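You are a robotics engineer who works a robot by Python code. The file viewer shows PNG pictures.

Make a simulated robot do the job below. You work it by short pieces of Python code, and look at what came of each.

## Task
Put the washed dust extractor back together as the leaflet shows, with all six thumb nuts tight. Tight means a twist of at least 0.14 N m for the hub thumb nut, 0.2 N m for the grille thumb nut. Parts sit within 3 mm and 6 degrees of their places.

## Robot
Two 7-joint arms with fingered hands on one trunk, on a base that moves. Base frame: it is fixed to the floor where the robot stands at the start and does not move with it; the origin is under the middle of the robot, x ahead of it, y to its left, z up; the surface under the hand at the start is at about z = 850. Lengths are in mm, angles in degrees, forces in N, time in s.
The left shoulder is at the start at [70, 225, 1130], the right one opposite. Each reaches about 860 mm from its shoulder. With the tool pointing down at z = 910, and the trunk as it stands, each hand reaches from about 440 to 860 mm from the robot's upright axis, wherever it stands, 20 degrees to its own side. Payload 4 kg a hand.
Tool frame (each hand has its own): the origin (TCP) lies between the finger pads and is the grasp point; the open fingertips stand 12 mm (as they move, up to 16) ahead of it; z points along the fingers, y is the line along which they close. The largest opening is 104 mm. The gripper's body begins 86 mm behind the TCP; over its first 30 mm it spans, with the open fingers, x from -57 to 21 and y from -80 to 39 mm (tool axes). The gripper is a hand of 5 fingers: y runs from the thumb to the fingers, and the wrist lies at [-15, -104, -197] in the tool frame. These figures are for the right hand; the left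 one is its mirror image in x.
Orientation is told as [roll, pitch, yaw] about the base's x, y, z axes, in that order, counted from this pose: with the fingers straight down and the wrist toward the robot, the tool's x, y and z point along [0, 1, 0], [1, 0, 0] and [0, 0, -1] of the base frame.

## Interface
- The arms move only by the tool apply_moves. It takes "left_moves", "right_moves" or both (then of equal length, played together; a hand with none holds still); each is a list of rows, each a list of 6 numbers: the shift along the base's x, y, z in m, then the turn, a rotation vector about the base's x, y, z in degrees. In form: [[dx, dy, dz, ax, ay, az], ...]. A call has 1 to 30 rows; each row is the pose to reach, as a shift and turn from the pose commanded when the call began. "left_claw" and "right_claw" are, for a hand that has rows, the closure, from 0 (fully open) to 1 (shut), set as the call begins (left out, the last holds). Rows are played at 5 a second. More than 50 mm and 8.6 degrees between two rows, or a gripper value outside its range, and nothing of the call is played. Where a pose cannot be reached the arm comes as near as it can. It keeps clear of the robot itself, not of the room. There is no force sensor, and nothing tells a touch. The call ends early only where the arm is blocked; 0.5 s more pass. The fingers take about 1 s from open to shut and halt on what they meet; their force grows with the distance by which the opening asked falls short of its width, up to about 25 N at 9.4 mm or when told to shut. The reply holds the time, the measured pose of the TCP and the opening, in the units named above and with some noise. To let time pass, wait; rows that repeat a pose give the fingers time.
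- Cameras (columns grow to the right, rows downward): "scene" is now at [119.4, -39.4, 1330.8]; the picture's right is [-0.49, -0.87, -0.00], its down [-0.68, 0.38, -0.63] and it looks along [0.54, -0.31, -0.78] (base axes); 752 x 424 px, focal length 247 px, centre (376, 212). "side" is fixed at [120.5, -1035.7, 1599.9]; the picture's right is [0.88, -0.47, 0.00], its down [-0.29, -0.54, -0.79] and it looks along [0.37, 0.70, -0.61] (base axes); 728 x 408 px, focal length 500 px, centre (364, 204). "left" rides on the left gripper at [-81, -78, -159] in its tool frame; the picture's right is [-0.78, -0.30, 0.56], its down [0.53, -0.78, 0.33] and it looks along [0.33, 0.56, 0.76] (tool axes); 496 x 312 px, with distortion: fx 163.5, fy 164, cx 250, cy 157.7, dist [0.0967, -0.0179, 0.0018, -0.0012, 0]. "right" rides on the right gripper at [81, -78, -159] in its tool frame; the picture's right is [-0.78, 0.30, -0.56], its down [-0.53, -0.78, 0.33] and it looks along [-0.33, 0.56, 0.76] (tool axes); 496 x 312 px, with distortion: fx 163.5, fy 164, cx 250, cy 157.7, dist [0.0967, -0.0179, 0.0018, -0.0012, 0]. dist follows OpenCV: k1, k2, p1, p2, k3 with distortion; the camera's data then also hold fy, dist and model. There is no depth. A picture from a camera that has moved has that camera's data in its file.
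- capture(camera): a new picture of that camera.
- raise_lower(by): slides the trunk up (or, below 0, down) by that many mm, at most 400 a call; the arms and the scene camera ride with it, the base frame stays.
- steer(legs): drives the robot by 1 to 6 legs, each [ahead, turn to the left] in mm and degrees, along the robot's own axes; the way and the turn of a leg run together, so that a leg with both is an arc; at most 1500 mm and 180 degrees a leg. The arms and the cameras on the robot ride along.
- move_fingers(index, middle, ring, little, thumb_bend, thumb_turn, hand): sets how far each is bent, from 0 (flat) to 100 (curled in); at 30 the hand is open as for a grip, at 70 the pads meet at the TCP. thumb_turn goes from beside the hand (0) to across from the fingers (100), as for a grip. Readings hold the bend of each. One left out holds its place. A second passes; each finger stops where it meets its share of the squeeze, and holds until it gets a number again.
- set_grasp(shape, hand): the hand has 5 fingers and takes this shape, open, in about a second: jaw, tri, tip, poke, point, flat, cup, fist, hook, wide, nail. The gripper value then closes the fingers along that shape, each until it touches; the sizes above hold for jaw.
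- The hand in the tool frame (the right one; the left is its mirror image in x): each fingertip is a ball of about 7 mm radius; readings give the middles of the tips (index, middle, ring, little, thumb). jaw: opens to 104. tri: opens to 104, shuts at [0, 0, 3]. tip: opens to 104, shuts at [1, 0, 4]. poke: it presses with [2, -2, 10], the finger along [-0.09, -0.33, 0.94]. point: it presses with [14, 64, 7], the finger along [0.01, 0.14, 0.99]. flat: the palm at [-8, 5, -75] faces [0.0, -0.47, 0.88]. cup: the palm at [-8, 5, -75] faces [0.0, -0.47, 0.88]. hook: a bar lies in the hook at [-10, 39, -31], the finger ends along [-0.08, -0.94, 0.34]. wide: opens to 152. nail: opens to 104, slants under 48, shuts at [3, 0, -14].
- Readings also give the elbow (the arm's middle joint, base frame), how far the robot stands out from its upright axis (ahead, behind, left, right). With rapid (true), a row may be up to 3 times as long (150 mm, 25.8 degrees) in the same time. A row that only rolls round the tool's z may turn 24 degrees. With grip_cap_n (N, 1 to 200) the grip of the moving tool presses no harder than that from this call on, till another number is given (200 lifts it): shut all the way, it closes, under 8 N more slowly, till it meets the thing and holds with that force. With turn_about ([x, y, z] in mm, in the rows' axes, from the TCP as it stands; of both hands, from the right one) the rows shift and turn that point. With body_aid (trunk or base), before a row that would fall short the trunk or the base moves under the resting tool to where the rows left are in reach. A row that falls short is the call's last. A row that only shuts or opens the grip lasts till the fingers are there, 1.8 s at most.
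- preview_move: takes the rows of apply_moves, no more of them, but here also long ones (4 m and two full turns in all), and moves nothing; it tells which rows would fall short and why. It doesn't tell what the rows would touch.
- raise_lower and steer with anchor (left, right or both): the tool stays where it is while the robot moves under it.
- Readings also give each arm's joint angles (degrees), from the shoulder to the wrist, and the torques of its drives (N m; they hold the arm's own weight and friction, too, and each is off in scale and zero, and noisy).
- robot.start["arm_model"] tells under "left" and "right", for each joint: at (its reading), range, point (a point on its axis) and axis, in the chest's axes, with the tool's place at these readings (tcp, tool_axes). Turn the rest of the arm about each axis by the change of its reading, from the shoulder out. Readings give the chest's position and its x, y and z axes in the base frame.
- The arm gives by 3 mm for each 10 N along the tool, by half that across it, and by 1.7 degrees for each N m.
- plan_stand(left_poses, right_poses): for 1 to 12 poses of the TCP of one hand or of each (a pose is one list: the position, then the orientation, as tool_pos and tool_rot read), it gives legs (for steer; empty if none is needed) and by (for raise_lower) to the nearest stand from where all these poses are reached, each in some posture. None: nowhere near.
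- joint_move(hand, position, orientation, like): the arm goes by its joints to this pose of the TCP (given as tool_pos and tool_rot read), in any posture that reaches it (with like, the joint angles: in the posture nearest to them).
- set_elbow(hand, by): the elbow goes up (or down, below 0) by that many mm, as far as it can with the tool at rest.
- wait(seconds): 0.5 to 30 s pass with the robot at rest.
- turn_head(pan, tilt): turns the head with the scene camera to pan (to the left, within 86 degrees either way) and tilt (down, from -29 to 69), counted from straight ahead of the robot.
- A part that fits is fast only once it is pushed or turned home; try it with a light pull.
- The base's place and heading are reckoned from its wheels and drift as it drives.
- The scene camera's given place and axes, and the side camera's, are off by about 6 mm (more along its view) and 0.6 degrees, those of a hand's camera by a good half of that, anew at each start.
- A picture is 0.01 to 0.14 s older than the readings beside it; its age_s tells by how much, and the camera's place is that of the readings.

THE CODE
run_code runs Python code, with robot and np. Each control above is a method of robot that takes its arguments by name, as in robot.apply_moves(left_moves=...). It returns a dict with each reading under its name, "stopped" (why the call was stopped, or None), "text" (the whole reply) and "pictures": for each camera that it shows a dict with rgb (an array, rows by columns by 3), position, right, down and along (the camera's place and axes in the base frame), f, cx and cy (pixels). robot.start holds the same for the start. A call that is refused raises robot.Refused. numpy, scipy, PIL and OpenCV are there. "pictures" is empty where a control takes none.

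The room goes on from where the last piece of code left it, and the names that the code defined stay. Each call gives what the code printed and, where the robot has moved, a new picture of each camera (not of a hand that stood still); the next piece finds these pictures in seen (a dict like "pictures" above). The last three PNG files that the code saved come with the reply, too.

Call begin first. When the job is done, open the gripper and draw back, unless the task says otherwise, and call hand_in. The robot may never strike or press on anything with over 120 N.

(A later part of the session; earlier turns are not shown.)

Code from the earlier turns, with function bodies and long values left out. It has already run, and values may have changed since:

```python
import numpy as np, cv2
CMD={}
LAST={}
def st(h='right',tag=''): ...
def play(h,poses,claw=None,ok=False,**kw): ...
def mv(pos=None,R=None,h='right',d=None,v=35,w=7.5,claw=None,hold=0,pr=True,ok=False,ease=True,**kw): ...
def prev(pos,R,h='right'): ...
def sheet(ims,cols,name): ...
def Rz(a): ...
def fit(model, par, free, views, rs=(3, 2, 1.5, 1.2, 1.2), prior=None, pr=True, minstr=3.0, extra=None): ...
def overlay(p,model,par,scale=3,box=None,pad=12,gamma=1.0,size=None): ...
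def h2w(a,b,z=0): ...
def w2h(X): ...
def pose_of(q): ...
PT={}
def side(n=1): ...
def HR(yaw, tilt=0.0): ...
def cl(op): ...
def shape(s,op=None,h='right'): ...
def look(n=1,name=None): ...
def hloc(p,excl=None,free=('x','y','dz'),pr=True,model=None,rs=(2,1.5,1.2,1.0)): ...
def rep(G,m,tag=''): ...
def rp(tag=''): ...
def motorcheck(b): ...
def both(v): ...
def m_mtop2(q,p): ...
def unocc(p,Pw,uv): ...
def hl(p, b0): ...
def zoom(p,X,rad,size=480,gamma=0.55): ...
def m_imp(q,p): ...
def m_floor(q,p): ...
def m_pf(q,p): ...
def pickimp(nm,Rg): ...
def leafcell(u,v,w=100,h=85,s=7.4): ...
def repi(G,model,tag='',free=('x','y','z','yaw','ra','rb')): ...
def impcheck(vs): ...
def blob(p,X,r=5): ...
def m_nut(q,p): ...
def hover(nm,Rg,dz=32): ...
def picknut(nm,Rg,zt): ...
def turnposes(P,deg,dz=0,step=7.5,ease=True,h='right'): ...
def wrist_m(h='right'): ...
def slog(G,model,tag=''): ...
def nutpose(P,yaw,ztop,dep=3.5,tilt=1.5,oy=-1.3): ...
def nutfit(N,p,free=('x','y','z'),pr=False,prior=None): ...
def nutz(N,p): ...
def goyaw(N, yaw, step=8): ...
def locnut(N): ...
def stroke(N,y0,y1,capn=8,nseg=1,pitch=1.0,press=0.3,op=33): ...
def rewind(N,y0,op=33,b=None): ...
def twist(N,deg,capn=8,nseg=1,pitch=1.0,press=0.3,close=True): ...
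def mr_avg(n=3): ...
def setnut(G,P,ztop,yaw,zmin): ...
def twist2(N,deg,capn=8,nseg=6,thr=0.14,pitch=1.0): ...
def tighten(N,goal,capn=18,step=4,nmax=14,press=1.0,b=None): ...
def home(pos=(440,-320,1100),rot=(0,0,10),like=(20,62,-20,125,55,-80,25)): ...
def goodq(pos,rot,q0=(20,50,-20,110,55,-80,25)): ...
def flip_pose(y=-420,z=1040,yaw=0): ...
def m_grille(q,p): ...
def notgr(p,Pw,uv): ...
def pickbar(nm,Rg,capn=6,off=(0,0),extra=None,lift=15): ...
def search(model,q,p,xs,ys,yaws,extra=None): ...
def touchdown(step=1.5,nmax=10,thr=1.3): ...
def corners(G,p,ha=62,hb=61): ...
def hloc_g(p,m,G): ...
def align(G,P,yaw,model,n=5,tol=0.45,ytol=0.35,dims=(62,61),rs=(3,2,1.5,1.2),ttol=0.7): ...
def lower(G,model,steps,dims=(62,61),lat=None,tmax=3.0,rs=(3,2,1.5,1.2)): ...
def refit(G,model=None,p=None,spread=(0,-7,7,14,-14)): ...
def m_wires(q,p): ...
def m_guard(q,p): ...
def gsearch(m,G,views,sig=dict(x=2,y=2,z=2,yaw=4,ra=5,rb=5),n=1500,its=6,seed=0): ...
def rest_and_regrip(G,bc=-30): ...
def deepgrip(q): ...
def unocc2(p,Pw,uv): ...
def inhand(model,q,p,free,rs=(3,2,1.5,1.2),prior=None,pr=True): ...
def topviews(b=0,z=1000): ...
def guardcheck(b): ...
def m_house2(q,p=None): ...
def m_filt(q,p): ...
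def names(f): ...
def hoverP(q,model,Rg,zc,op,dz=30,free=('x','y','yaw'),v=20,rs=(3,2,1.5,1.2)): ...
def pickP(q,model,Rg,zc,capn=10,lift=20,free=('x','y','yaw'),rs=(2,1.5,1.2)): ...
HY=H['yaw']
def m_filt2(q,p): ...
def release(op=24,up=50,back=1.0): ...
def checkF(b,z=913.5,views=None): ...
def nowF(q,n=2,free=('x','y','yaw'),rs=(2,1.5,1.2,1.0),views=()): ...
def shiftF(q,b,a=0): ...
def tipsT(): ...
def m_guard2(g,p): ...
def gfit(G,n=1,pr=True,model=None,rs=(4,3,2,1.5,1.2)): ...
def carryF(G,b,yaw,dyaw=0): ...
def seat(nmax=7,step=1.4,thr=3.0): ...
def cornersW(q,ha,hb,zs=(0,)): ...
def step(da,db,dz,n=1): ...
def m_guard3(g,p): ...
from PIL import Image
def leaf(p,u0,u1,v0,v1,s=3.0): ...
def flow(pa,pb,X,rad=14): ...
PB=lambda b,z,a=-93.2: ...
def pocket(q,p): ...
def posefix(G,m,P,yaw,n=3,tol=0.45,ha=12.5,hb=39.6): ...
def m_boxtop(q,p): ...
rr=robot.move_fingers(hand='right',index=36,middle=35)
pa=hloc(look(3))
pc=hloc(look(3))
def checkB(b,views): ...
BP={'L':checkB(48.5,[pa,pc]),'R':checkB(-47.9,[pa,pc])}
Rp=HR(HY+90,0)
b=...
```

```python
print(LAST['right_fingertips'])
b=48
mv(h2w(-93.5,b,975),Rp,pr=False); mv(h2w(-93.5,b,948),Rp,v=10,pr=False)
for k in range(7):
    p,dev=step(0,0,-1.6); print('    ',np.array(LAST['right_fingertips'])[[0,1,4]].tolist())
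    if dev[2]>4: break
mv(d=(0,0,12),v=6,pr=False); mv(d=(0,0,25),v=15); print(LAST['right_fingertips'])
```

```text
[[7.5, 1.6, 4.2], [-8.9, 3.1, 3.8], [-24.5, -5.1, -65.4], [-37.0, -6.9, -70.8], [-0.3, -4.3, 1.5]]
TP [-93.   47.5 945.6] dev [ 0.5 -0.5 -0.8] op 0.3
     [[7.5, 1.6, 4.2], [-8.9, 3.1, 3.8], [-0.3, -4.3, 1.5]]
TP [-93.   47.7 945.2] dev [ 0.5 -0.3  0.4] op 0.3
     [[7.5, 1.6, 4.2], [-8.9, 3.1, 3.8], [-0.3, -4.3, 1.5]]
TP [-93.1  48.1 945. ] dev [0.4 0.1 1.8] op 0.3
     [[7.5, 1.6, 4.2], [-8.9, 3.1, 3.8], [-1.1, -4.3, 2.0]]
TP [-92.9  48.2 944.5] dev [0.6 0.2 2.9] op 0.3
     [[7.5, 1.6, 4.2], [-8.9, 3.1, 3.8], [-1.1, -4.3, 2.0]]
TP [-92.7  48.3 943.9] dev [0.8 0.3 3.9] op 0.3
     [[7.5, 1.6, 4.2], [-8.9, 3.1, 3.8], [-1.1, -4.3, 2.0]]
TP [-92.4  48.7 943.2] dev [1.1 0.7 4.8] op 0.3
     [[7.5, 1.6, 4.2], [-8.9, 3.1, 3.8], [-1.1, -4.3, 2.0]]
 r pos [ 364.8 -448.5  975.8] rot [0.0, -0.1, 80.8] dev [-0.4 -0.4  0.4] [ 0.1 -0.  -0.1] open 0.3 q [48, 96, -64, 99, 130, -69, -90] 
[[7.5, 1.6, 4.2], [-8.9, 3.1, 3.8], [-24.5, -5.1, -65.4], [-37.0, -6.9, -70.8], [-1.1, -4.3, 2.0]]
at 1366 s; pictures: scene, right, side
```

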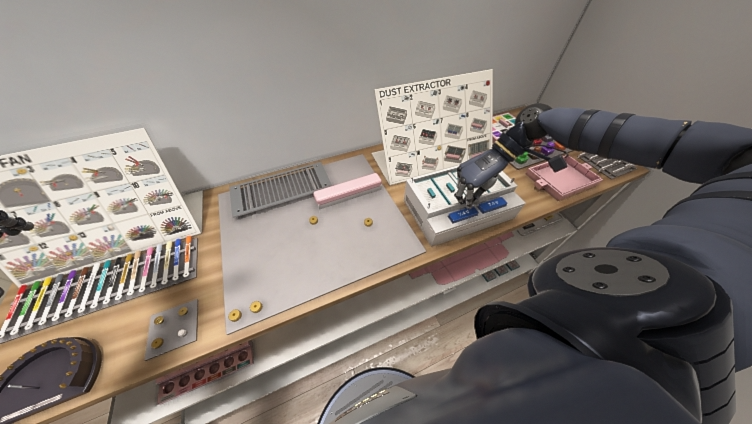

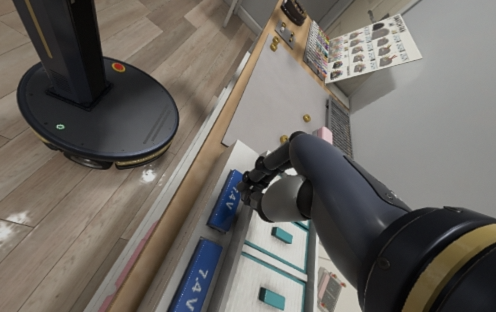

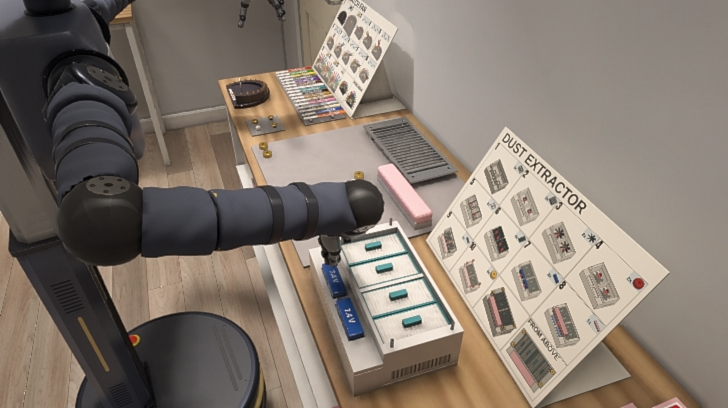

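```python
mv(h2w(-93.5,48,948),Rp,v=10,pr=False)
s0=side(4); q0=look(3); l0=hloc(q0)
mv(d=(0,0,-8.0),v=3); s1=side(4); q1=look(3); l1=hloc(q1)
print(q0['TP'],q1['TP'],CMD['right'][0])
mv(d=(0,0,8.0),v=4); s2=side(4)
def g32(p): return p.get('f32',p['rgb']).astype(np.float32)
d1=np.abs(g32(s1)-g32(s0)).mean(2); d2=np.abs(g32(s2)-g32(s0)).mean(2)
ims=[Image.fromarray(np.clip(d[200:408,280:500]*6,0,255).astype(np.uint8)).convert('RGB').resize((660,624)) for d in (d1,d2)]
ims+=[zoom(q,h2w(-93,48,930),70,size=660,gamma=0.6) for q in (l0,l1)]
sheet(ims,2,'a.png')
```

```text
hloc [0.33, 0.44, -0.12] dyaw 0.00 n 83 res 0.16
 r pos [ 364.4 -448.2  945.1] rot [0.0, -0.1, 80.7] dev [-0.8 -0.1  5.1] [ 0.1 -0.  -0.2] open 0.3 q [46, 94, -67, 97, 130, -66, -93] 
hloc [1.44, 0.34, 0.03] dyaw 0.00 n 80 res 0.15
[ 364.7 -448.8  948.1] [ 364.5 -448.3  943.5] [ 365.2 -448.1  940. ]
 r pos [ 365.7 -448.5  950.4] rot [0.0, 0.0, 80.9] dev [ 0.5 -0.4  2.4] [-0. -0. -0.] open 0.3 q [46, 94, -66, 98, 130, -66, -92]
at 1370 s; pictures: scene, right, side, a.png
```

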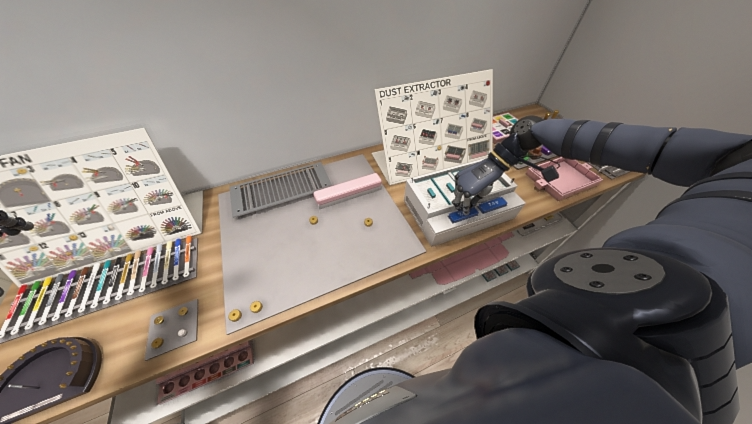

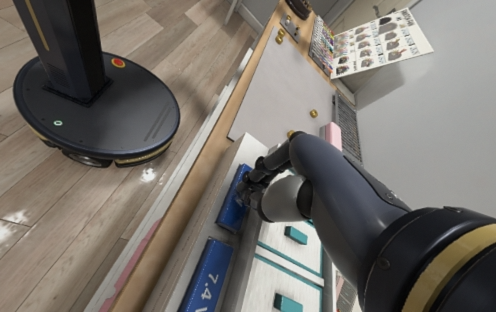

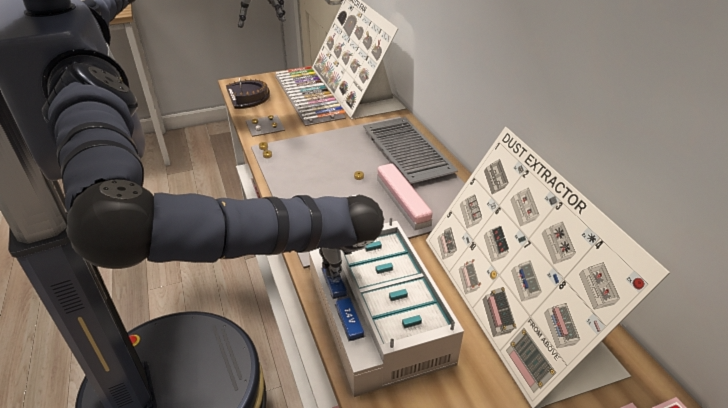

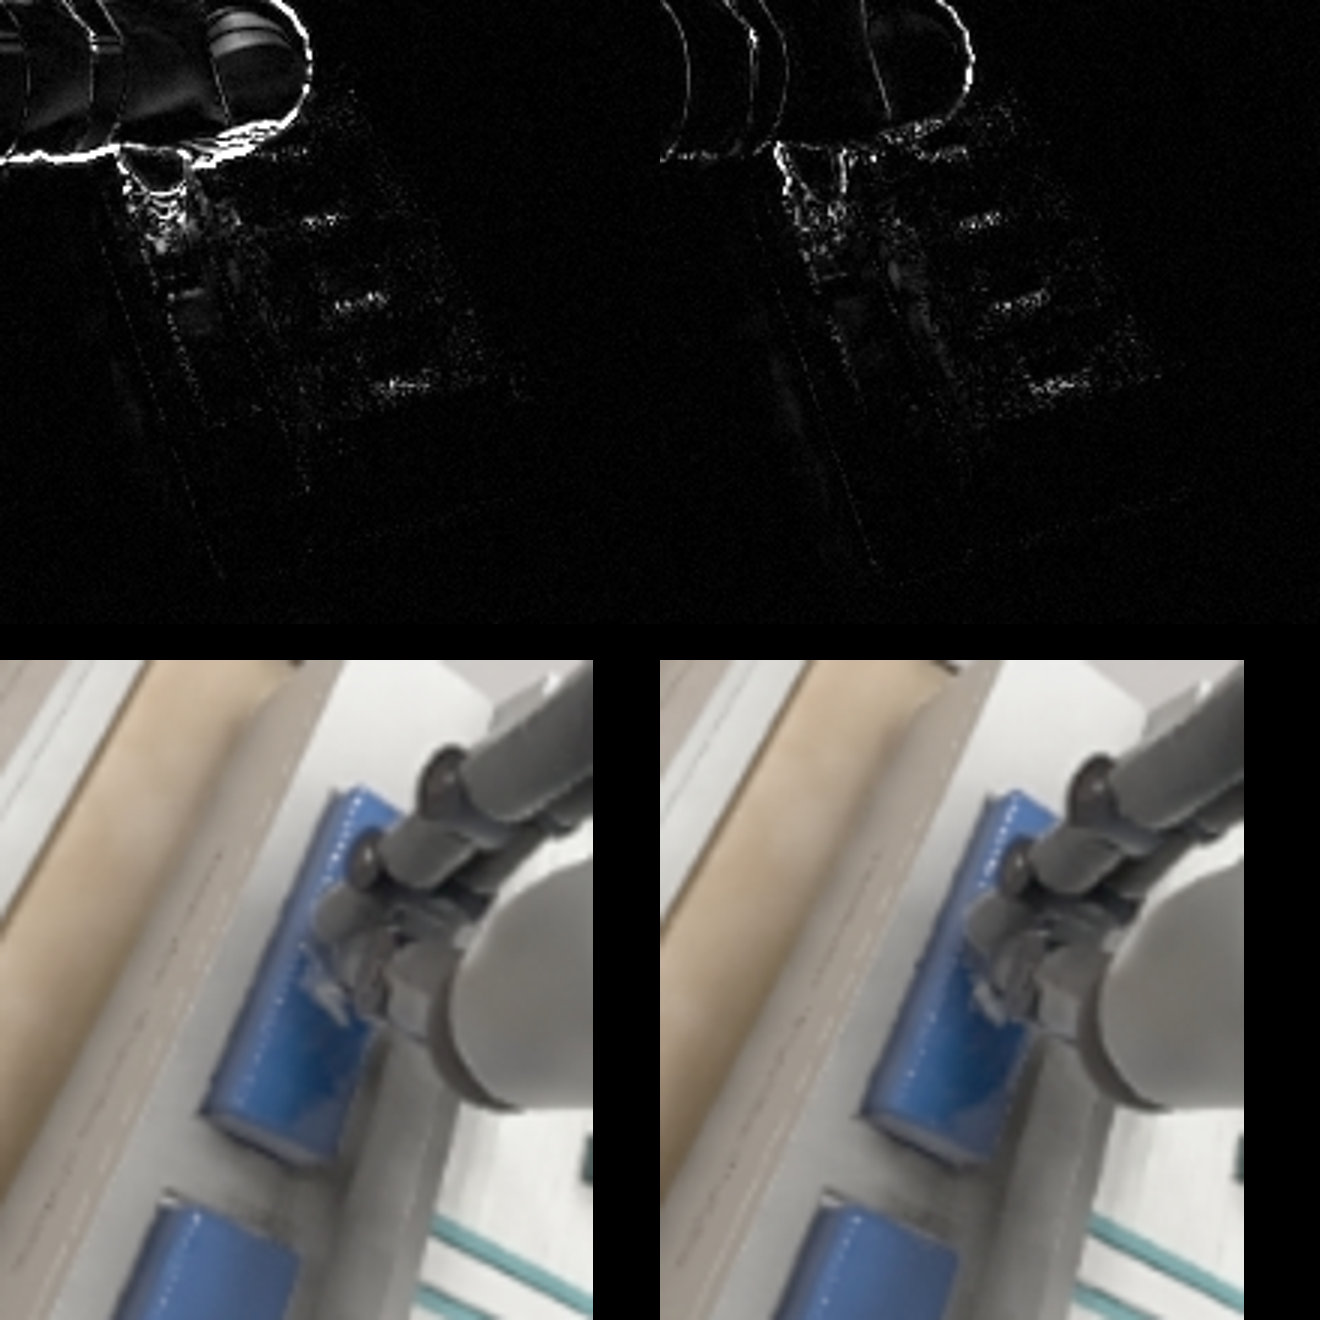

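```python
mv(d=(0,0,50),v=15,pr=False)
GP=(0,-1.2,4.0)
mv((480,-360,1000),HR(60),claw=cl(60))
CV=[]
for pos,yaw in (((600,-290,960),70),((615,-230,950),20),((660,-250,950),-6),((690,-290,960),-6),((640,-150,955),-30)):
    mv(pos,HR(yaw)); CV.append(look(3))
cv=PT['cv']
sheet([zoom(p,(648,-232,880),125,size=600,gamma=0.8) for p in CV],3,'a.png')
```

```text
r pos [ 478.9 -360.1 1001.5] rot [0.2, 0.2, 60.2] dev [-1.1 -0.1  1.5] [-0.1  0.3  0.2] open 59.4 q [58, 79, -62, 100, 110, -60, -48] 
 r pos [ 599.6 -292.4  959.1] rot [0.2, 0.0, 70.0] dev [-0.4 -2.4 -0.9] [ 0.1  0.2 -0. ] open 59.4 q [66, 51, -66, 71, 105, -69, -59] 
 r pos [ 615.6 -230.5  950.1] rot [0.0, -0.1, 20.0] dev [ 0.6 -0.5  0.1] [ 0.  -0.1  0. ] open 59.4 q [66, 51, -73, 94, 59, -54, 26] 
 r pos [ 656.9 -250.7  950.8] rot [0.0, 0.1, -6.0] dev [-3.1 -0.7  0.8] [0.  0.1 0. ] open 59.4 q [68, 44, -73, 86, 46, -65, 53] 
 r pos [ 689.5 -290.5  960.9] rot [0.0, 0.1, -5.9] dev [-0.5 -0.5  0.9] [0.  0.1 0.1] open 59.4 q [69, 44, -72, 77, 50, -61, 43] 
 r pos [ 639.6 -150.8  955.6] rot [0.1, 0.1, -29.9] dev [-0.4 -0.8  0.6] [0.1 0.  0.1] open 59.4 q [69, 27, -76, 86, 34, -90, 85]
at 1382 s; pictures: scene, right, side, a.png
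```

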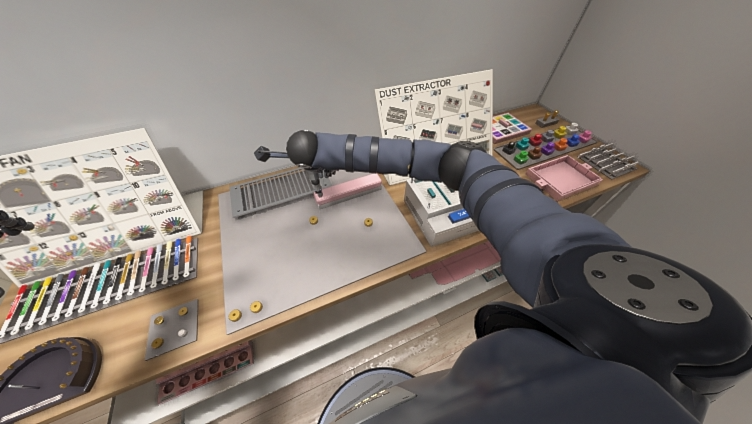

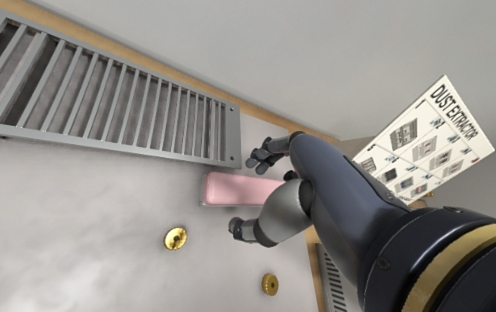

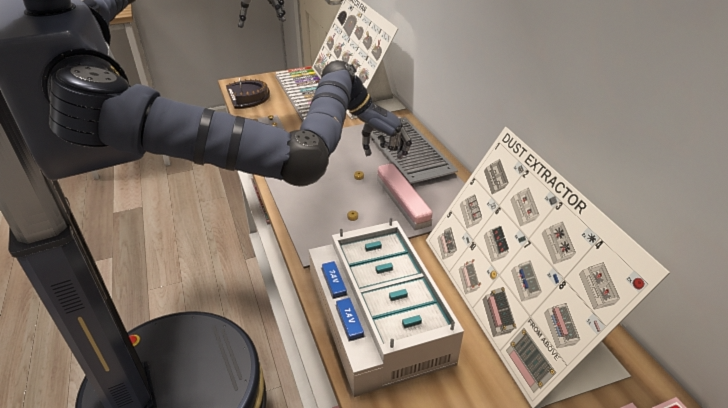

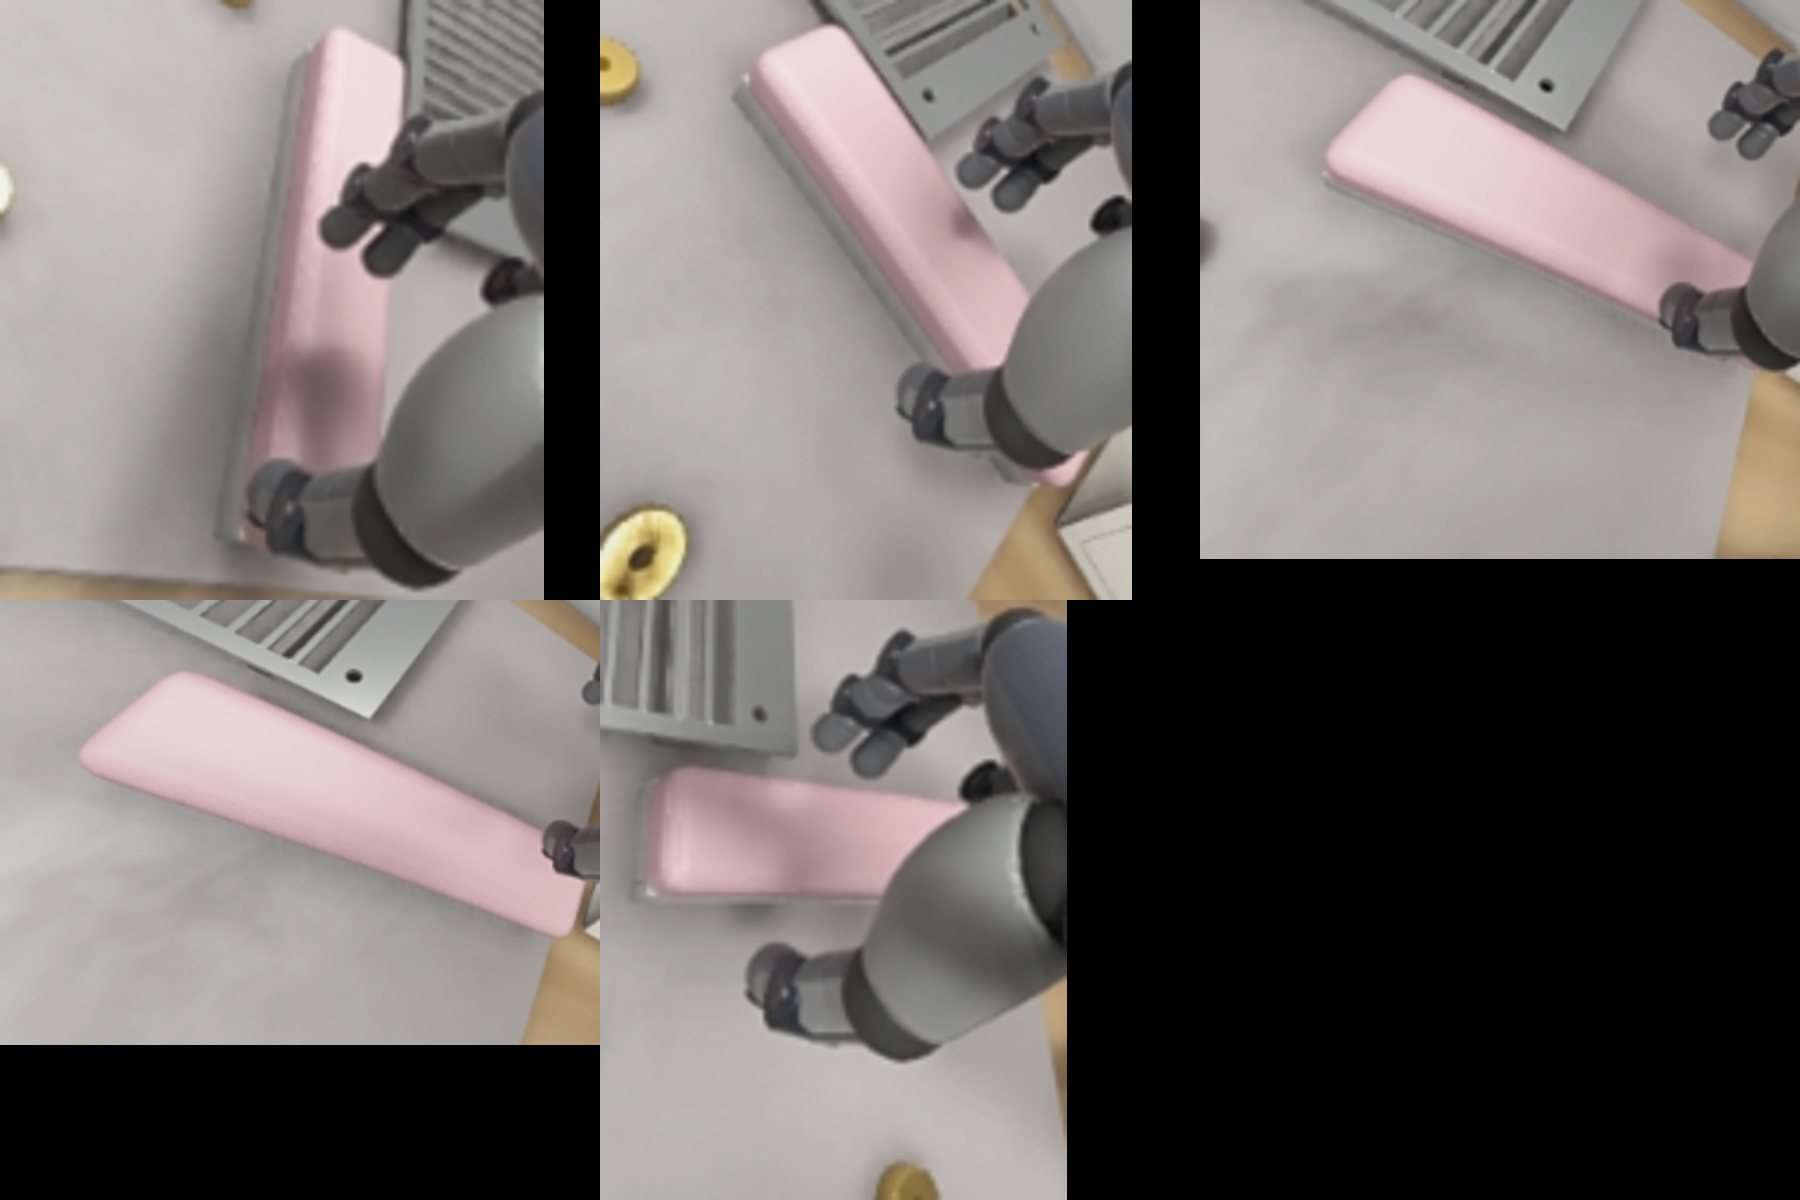

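```python
def m_cover(q,p):
    R,t=pose_of(q); c=R.T@(np.array(p['position'])-t); segs=[]; Z=np.array([0,0,1.])
    r=q['r']; h=q['h']
    for m_,u,W,L,Ws,Ls,n in (((1,0,0),(0,1,0),q['ha'],q['hb'],q['sa'],q['sb'],30),((-1,0,0),(0,1,0),q['ha'],q['hb'],q['sa'],q['sb'],30),((0,1,0),(1,0,0),q['hb'],q['ha'],q['sb'],q['sa'],10),((0,-1,0),(1,0,0),q['hb'],q['ha'],q['sb'],q['sa'],10)):
        m_=np.array(m_,float); u=np.array(u,float)
        lam=np.linspace(-1,1,n)[:,None]
        vm=c@m_-(W-r); vz=c[2]-(h-r); D=np.hypot(vm,vz); phi=np.arctan2(vz,vm)-np.arccos(r/D)
        T=np.tile(u,(n,1))
        if c@m_<q.get('_W',{}).get(tuple(m_),23 if abs(m_[0]) else 110)-1:
            phi=max(phi,0)
            segs.append((m_*(W-r+r*np.cos(phi))+Z*(h-r+r*np.sin(phi))+u*lam*(L-r-1),T))
        elif c@m_>(23 if abs(m_[0]) else 110)+12 and q.get('skirt',True):
            segs.append((m_*Ws+u*lam*(Ls-1.5),T))
            if q.get('line',True): segs.append((m_*W+Z*q['hs']+u*lam*(L-r-1),T))
    return R,t,segs,[]
cv=dict(x=648.0,y=-232.2,z=858.3,yaw=-5.8,ra=0,rb=0,ha=23,hb=109.5,h=38,r=5,sa=23,sb=109.5,hs=20)
cv=fit(m_cover,cv,['x','y','yaw','ha','hb','h','sa','sb','hs'],CV,rs=(4,3,2,1.5,1.2))
cv=fit(m_cover,cv,['x','y','yaw','ha','hb','h','r','sa','sb','hs'],CV,rs=(2,1.5,1.2),prior={'r':2})
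sheet([overlay(p,m_cover,cv,size=700) for p in CV],3,'a.png')
```

```text
x=650.20(0.10) y=-232.48(0.13) yaw=-5.69(0.05) ha=20.33(0.10) hb=109.59(0.19) h=40.76(0.29) sa=24.31(0.13) sb=108.99(0.39) hs=14.74(0.49) n 324 res 0.20
x=650.24(0.12) y=-232.47(0.13) yaw=-5.70(0.05) ha=20.38(0.13) hb=109.71(0.25) h=41.63(0.96) r=6.45(1.69) sa=24.36(0.15) sb=109.02(0.39) hs=14.71(0.50) n 326 res 0.19
at 1382 s; pictures: none, as the robot has not moved
```

View /workdir/runs/start0/a.png

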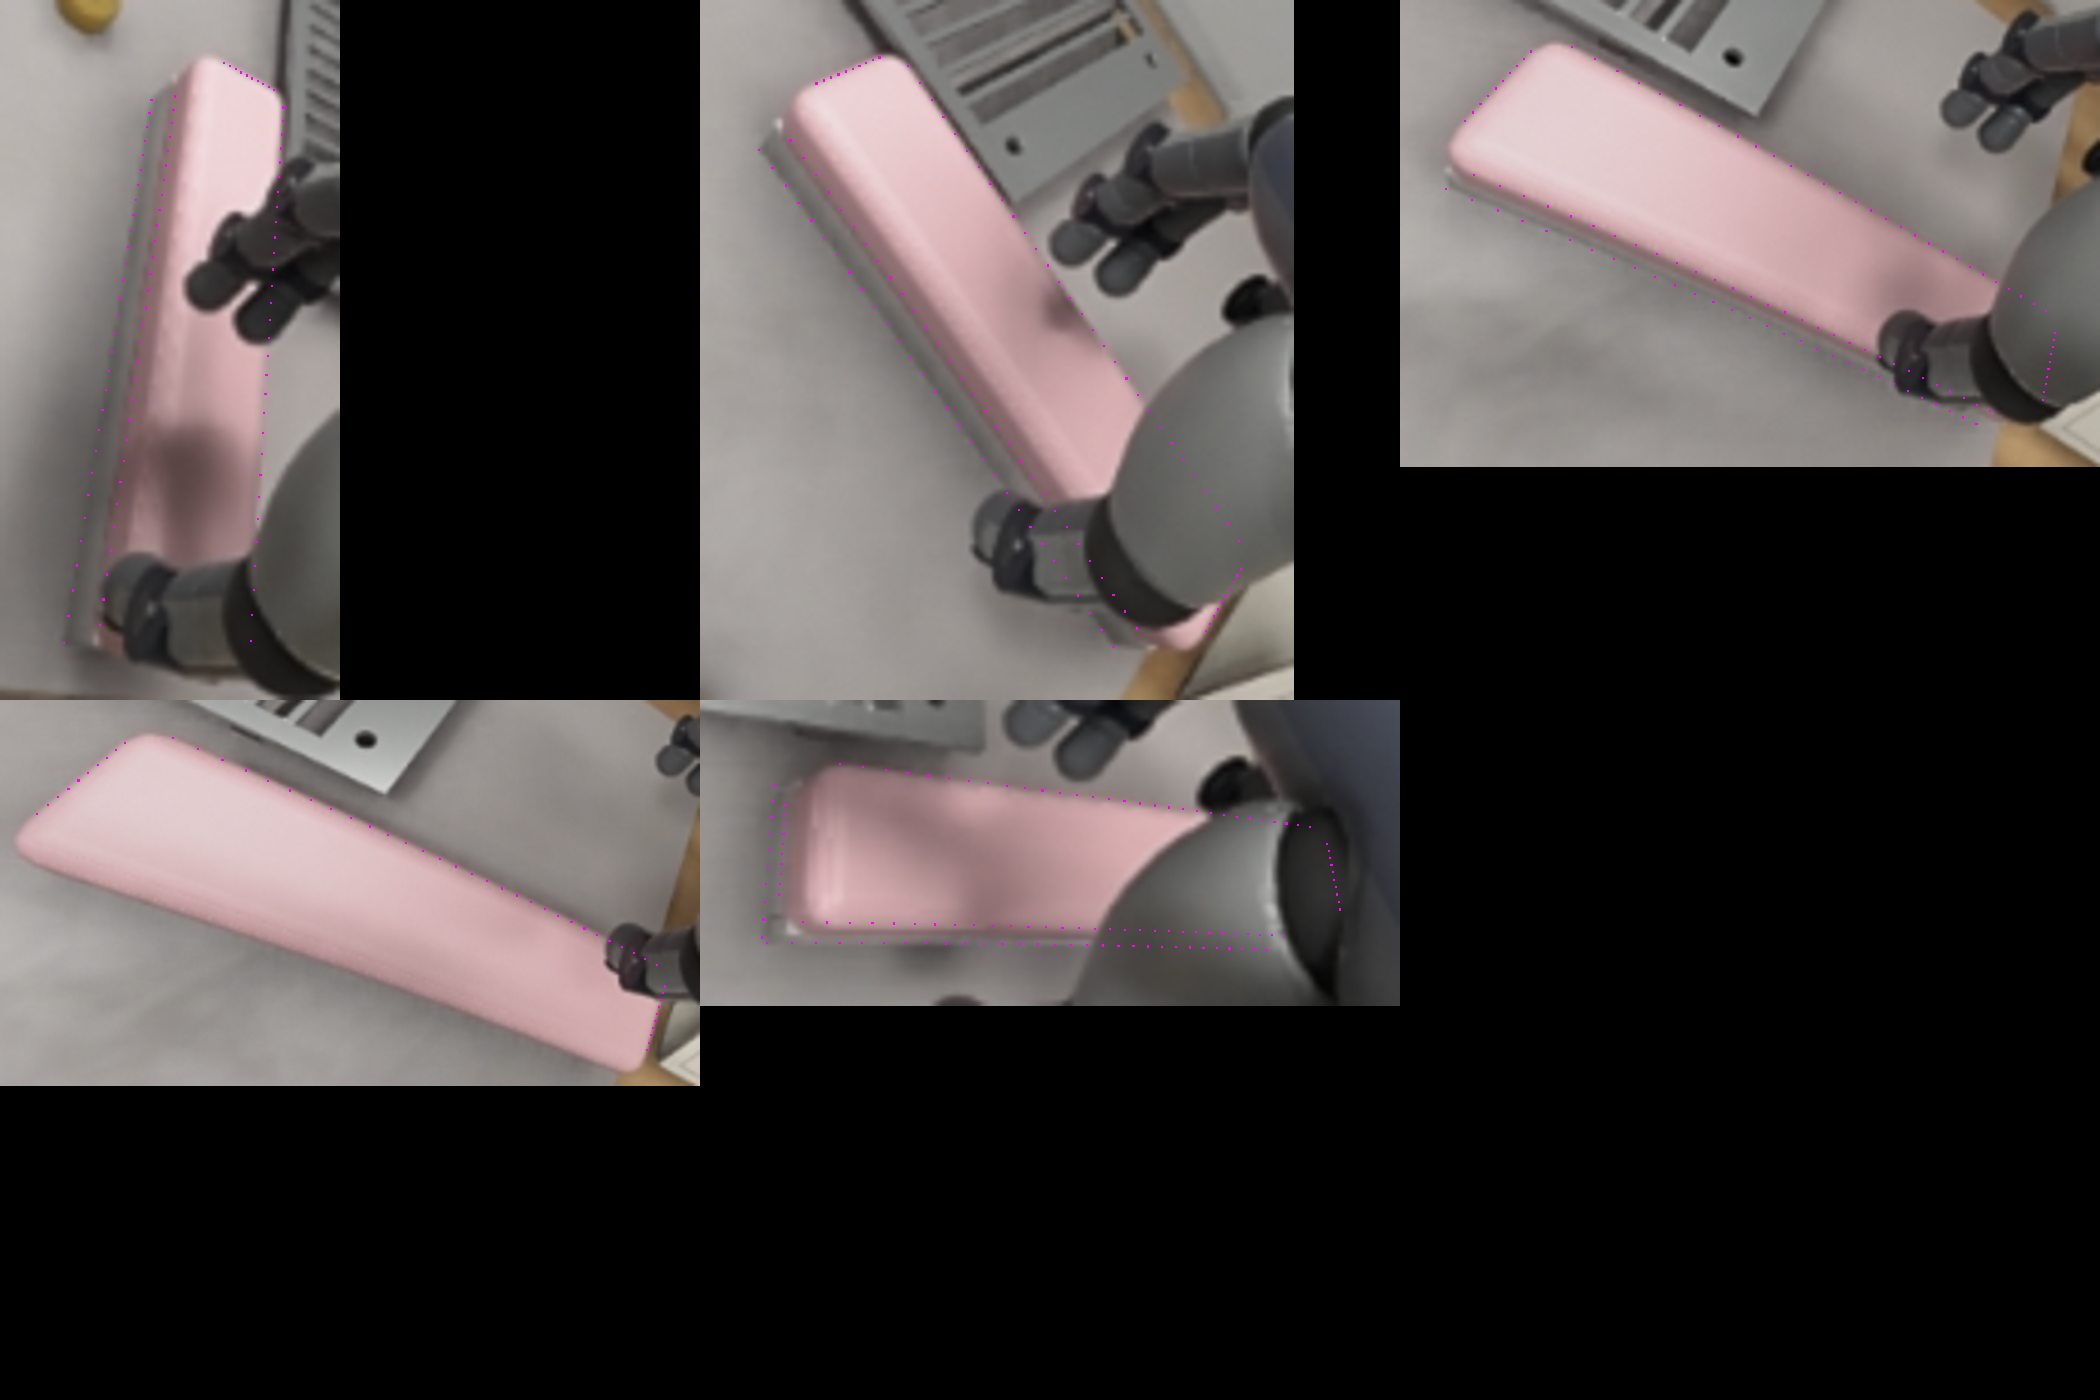

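```python
def m_cover(q,p):
    R,t=pose_of(q); c=R.T@(np.array(p['position'])-t); segs=[]; Z=np.array([0,0,1.])
    r=q['r']; h=q['h']; q0=q.get('_c',None)
    for m_,u,W,L,Ws,Ls,n in (((1,0,0),(0,1,0),q['ha'],q['hb'],q['sa'],q['sb'],30),((-1,0,0),(0,1,0),q['ha'],q['hb'],q['sa'],q['sb'],30),((0,1,0),(1,0,0),q['hb'],q['ha'],q['sb'],q['sa'],10),((0,-1,0),(1,0,0),q['hb'],q['ha'],q['sb'],q['sa'],10)):
        m_=np.array(m_,float); u=np.array(u,float); W0=23 if abs(m_[0]) else 110
        lam=np.linspace(-1,1,n)[:,None]; T=np.tile(u,(n,1))
        def sil(zc):
            vm=c@m_-(W-r); vz=c[2]-zc; D=np.hypot(vm,vz); phi=np.arctan2(vz,vm)-np.arccos(r/D)
            return m_*(W-r+r*np.cos(phi))+Z*(zc+r*np.sin(phi))+u*lam*(L-r-1)
        segs.append((sil(h-r if c@m_<W else q['hs']+r),T))
        if c@m_>W0+22 and q.get('skirt',True): segs.append((m_*Ws+u*lam*(Ls-1.5),T))
    return R,t,segs,[]
cv=dict(x=648.5,y=-232.4,z=858.3,yaw=-5.7,ra=0,rb=0,ha=22.5,hb=109.5,h=38,r=5,sa=22.5,sb=109.5,hs=17)
cv=fit(m_cover,cv,['x','y','yaw','ha','hb','h','sa','sb','hs'],CV,rs=(3,2,1.5,1.2))
cv=fit(m_cover,cv,['x','y','yaw','ha','hb','h','r','sa','sb','hs'],CV,rs=(2,1.5,1.2),prior={'r':2})
sheet([overlay(p,m_cover,cv,size=600) for p in CV],3,'a.png')
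```

```text
x=648.71(0.07) y=-232.29(0.12) yaw=-5.63(0.04) ha=21.74(0.07) hb=109.27(0.16) h=41.15(0.27) sa=22.77(0.11) sb=108.95(0.39) hs=16.85(0.31) n 351 res 0.21
x=648.74(0.09) y=-232.35(0.12) yaw=-5.64(0.04) ha=21.79(0.10) hb=109.44(0.22) h=41.30(0.96) r=5.54(1.64) sa=22.82(0.13) sb=109.00(0.39) hs=16.41(1.26) n 350 res 0.22
at 1382 s; pictures: a.png
```

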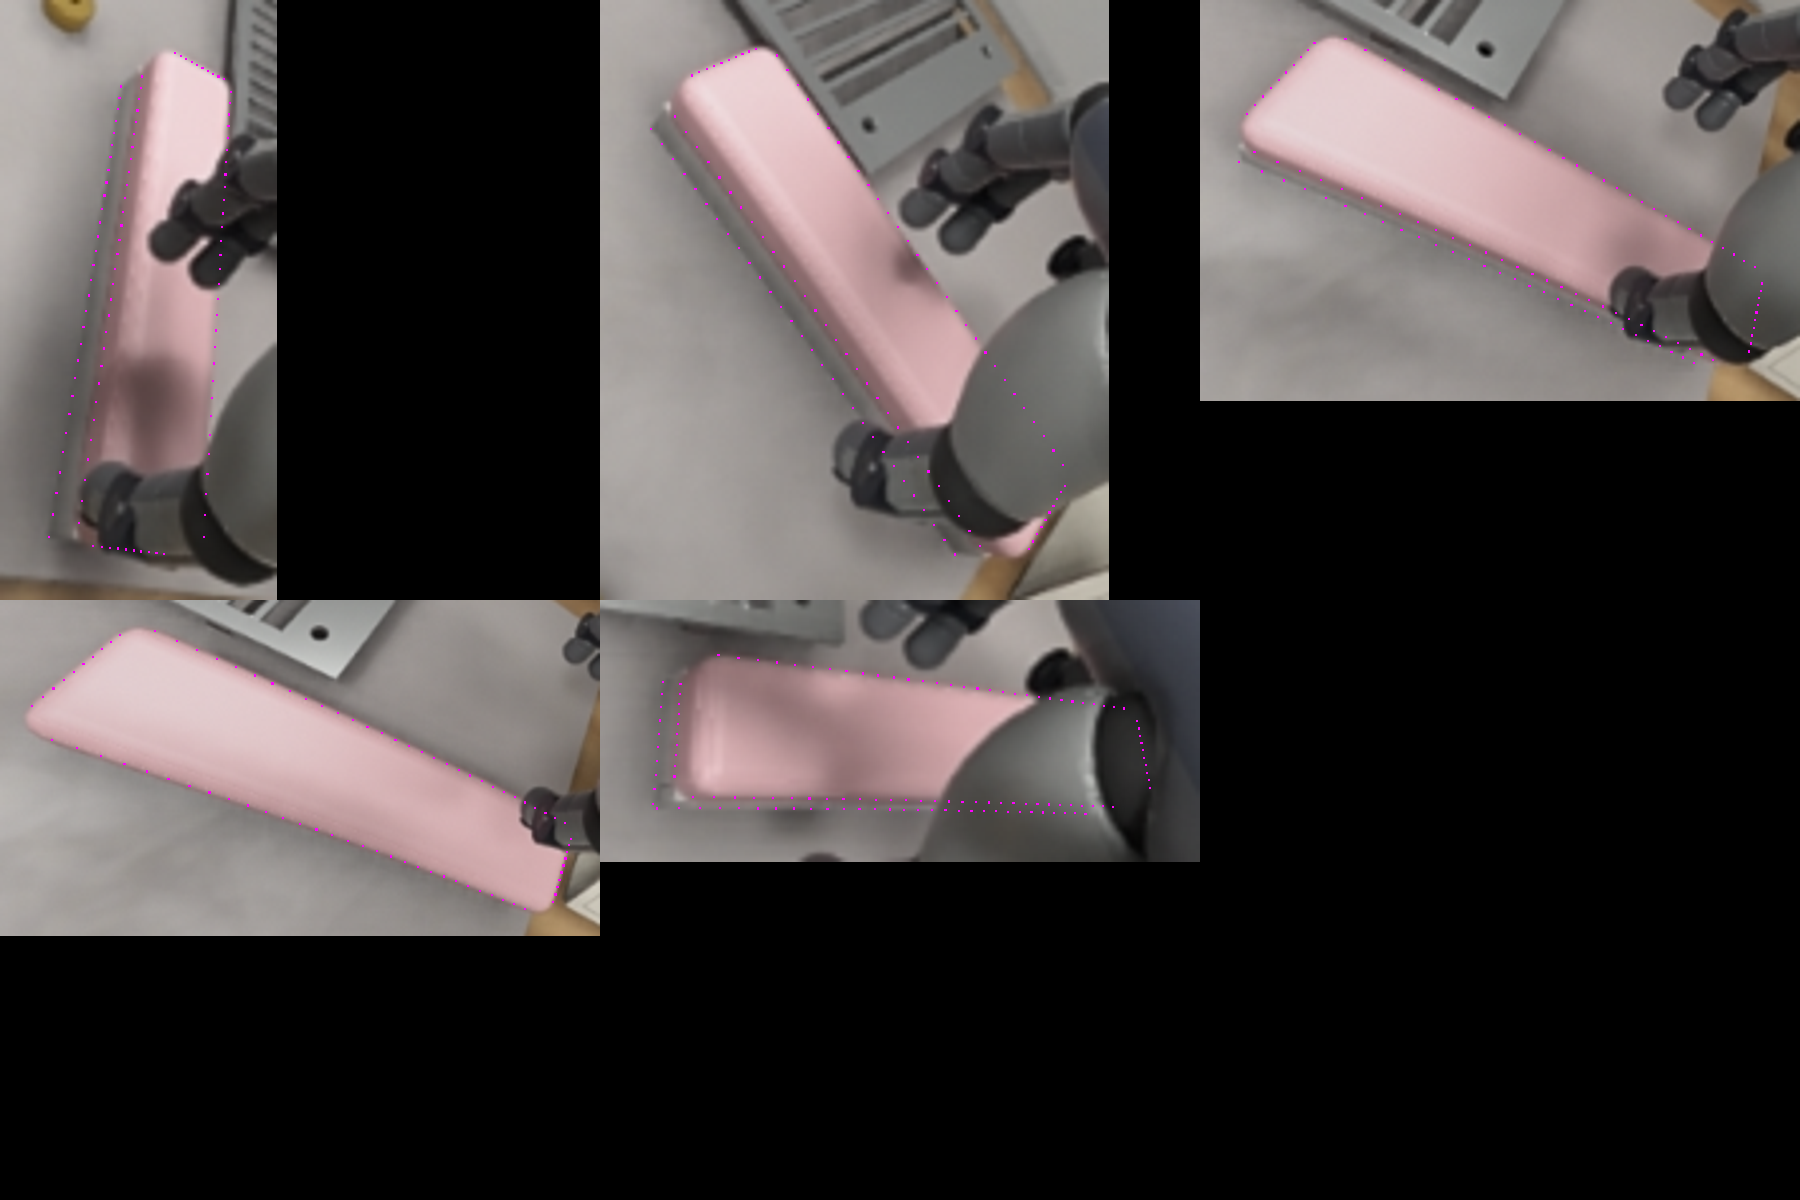

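```python
PT['cv']=cv
Rg=HR(-5.64,0.8)
mv((640,-225,955),Rg,claw=cl(58))
print(LAST['right_fingertips'])
print(prev(h2w(-92,0,957),HR(HY,0.8)))
p,q=hoverP(cv,m_cover,Rg,891.4,58,dz=24)
overlay(p,m_cover,q,size=700).save('a.png')
```

```text
r pos [ 639.4 -224.4  954.4] rot [-0.2, -0.8, -5.5] dev [-0.6  0.6 -0.6] [-0.2  0.   0.1] open 58.1 q [68, 44, -75, 93, 42, -68, 58] 
[[8.8, 35.9, 4.1], [-7.7, 35.9, 4.1], [-25.5, -6.5, -55.7], [-36.2, -9.5, -62.2], [0.1, -37.2, 2.8]]
every row is in reach
right fingertips at the last pose, as now bent (base frame): [[396.0, -493.0, 954.0], [393.0, -509.0, 954.0], [347.0, -519.0, 1012.0], [344.0, -530.0, 1019.0], [322.0, -490.0, 953.0]]
 r pos [ 649.4 -232.3  918.8] rot [-0.2, -0.8, -5.6] dev [-0.5 -0.1 -0.4] [-0.2  0.   0. ] open 58.1 q [64, 43, -76, 88, 40, -63, 58] 
x=649.22(0.21) y=-232.21(0.11) yaw=-5.59(0.16) n 53 res 0.17
shift [0.48, 0.14, 0.05]
at 1385 s; pictures: scene, right, side, a.png
```

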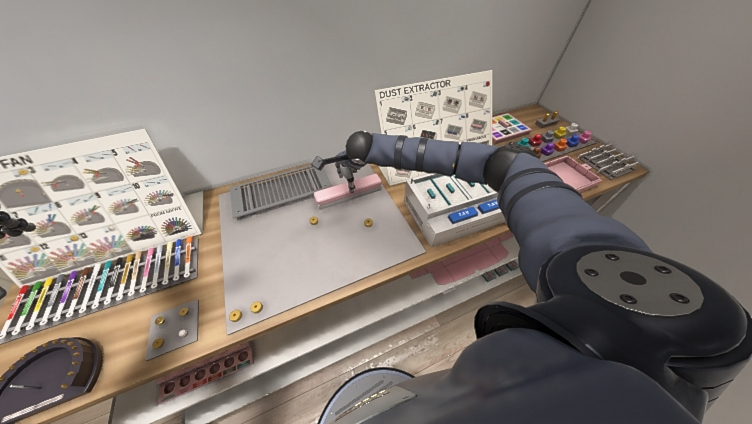

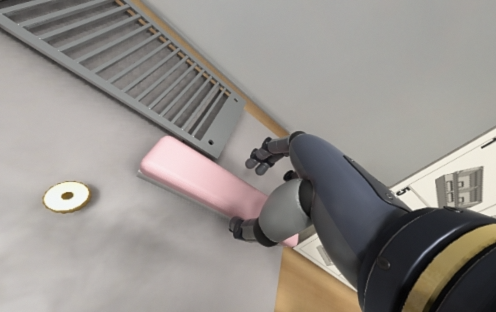

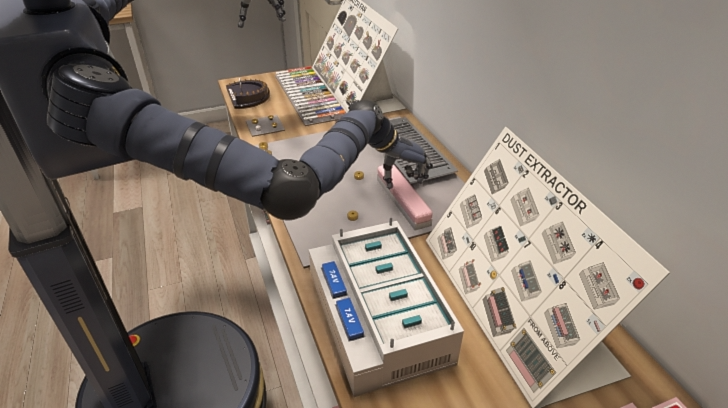

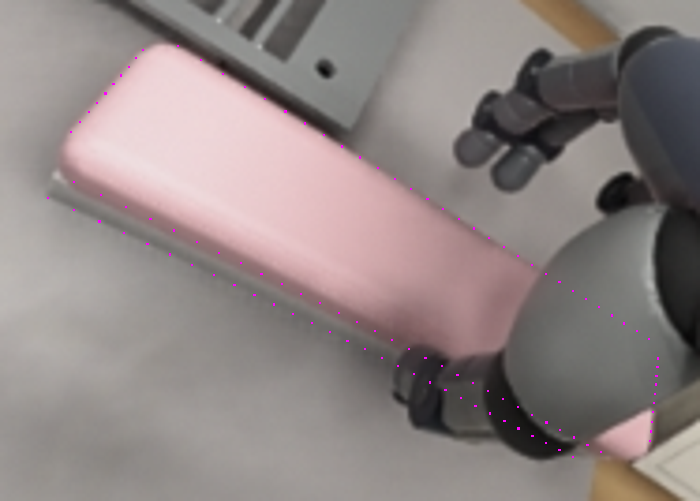

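```python
GP=(0,-0.9,3.2); Rg=HR(-5.62,1.8)
G0,r=pickP(q,m_cover,Rg,891.4,capn=14,lift=12); G=r[0]
p0=r[2]; print(LAST['right_fingertips'])
robot.wait(seconds=2.0)
r=gfit(G,3,model=m_cover,rs=(2,1.5,1.2,1.0))
ps=side(2)
sheet([overlay(r[2],r[1],r[0],size=700),zoom(ps,(648,-232,890),130,size=700)],2,'a.png')
```

```text
x=648.58(0.15) y=-232.24(0.10) yaw=-5.71(0.12) n 57 res 0.17
rel [-0.6 -1.5  5.8]
 r pos [ 648.7 -232.3  894. ] rot [0.1, -1.6, -5.7] dev [-0.7  0.2 -0.4] [ 0.1  0.2 -0.1] open 58.1 q [62, 42, -76, 86, 37, -60, 59] 
 r pos [ 648.7 -232.5  894.1] rot [0.1, -1.6, -5.7] dev [-0.7  0.  -0.3] [ 0.1  0.2 -0.1] open 39.6 q [62, 42, -76, 86, 37, -60, 59] 
x=648.68(0.22) y=-232.74(0.10) yaw=-6.15(0.17) n 52 res 0.14
G0 {'x': -0.54, 'y': -0.42, 'z': -36.04, 'yaw': -6.15}
 r pos [ 649.4 -233.   906.2] rot [0.1, -1.6, -5.6] dev [ 0.  -0.5 -0.2] [0.1 0.2 0. ] open 39.5 q [63, 43, -75, 87, 38, -61, 59] 
x=-1.84(0.26) y=-1.23(0.23) z=-36.33(0.58) yaw=-7.97(0.29) ra=-5.58(0.59) rb=10.23(0.47) n 52 res 0.10
[[9.0, 26.8, 4.5], [-8.8, 25.9, 3.8], [-25.8, -3.7, -65.7], [-37.3, -5.1, -71.1], [-0.3, -28.1, 2.9]]
x=-1.80(0.26) y=-1.79(0.22) z=-36.56(0.58) yaw=-6.98(0.28) ra=-5.83(0.59) rb=10.35(0.48) n 48 res 0.10
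at 1391 s; pictures: scene, right, side, a.png
```

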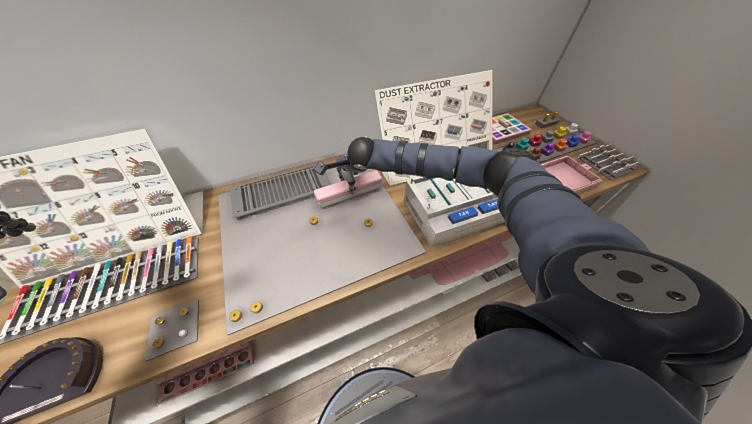

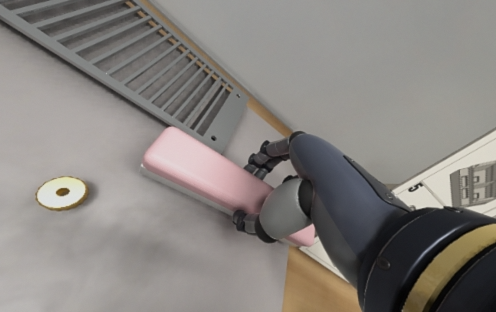

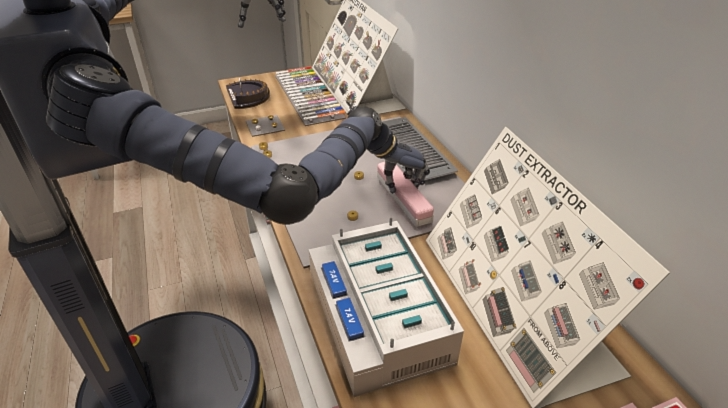

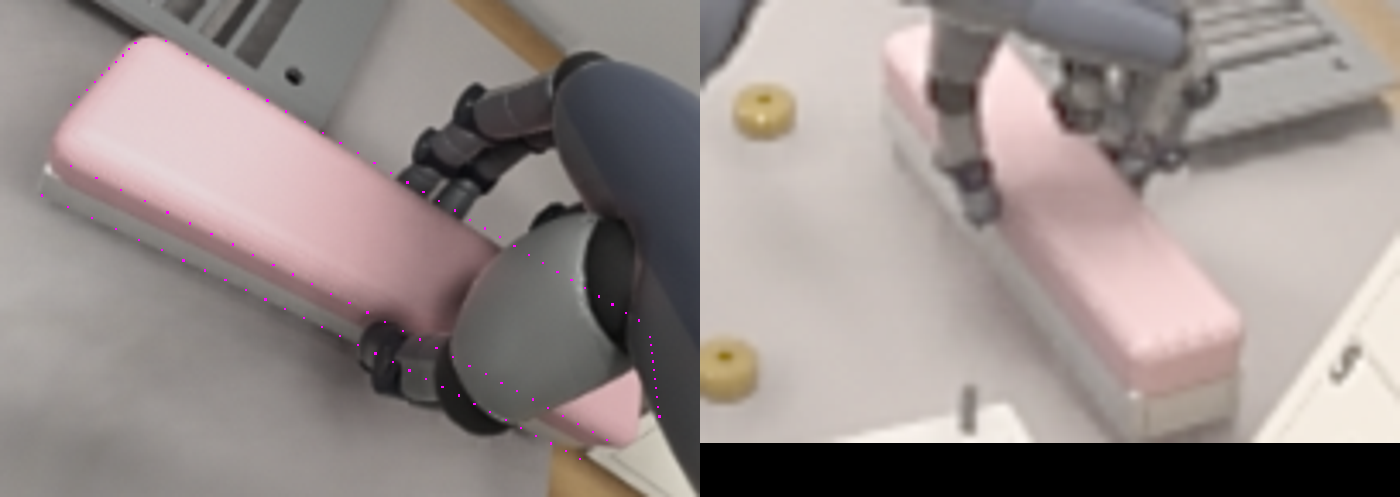

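```python
p=look(3); ps=side(4)
res=[]
for ra in (-6,-3,0):
  for rb in (0,5,10):
    q1=dict(cv,x=648.7-0.55*rb,y=-232.7,z=870,ra=ra,rb=rb)
    q1=fit(m_cover,q1,['x','y','z','yaw','ra','rb'],[p,ps],rs=(4,3,2,1.5,1.2),prior={'z':1.5,'ra':5,'rb':5},pr=False); res.append(q1)
    print(ra,rb,[round(float(q1[k]),1) for k in ['x','y','z','yaw','ra','rb']],'res %.2f n %d'%(q1['_res'],q1['_n']))
q1=max(res,key=lambda q:q['_n']/(0.15+q['_res']))
sheet([overlay(p,m_cover,q1,size=800),overlay(ps,m_cover,q1,size=800)],2,'a.png')
```

```text
-6 0 [647.3, -235.8, 874.6, -8.0, -6.1, -8.3] res 0.24 n 149
-6 5 [647.2, -235.8, 874.5, -7.9, -6.1, -8.1] res 0.27 n 150
-6 10 [641.8, -234.6, 876.3, -7.1, -5.7, 5.4] res 0.35 n 143
-3 0 [649.2, -234.1, 871.1, -5.0, -0.4, -6.1] res 0.20 n 155
-3 5 [649.2, -234.1, 871.1, -5.0, -0.4, -6.0] res 0.20 n 156
-3 10 [647.0, -233.3, 872.5, -4.0, 1.7, -1.4] res 0.24 n 159
0 0 [649.2, -234.1, 871.2, -5.0, -0.4, -6.0] res 0.21 n 158
0 5 [648.9, -233.3, 864.5, -5.8, -1.9, 10.2] res 0.27 n 162
0 10 [644.9, -232.9, 867.3, -4.9, -0.3, 16.9] res 0.22 n 154
at 1391 s; pictures: a.png
```

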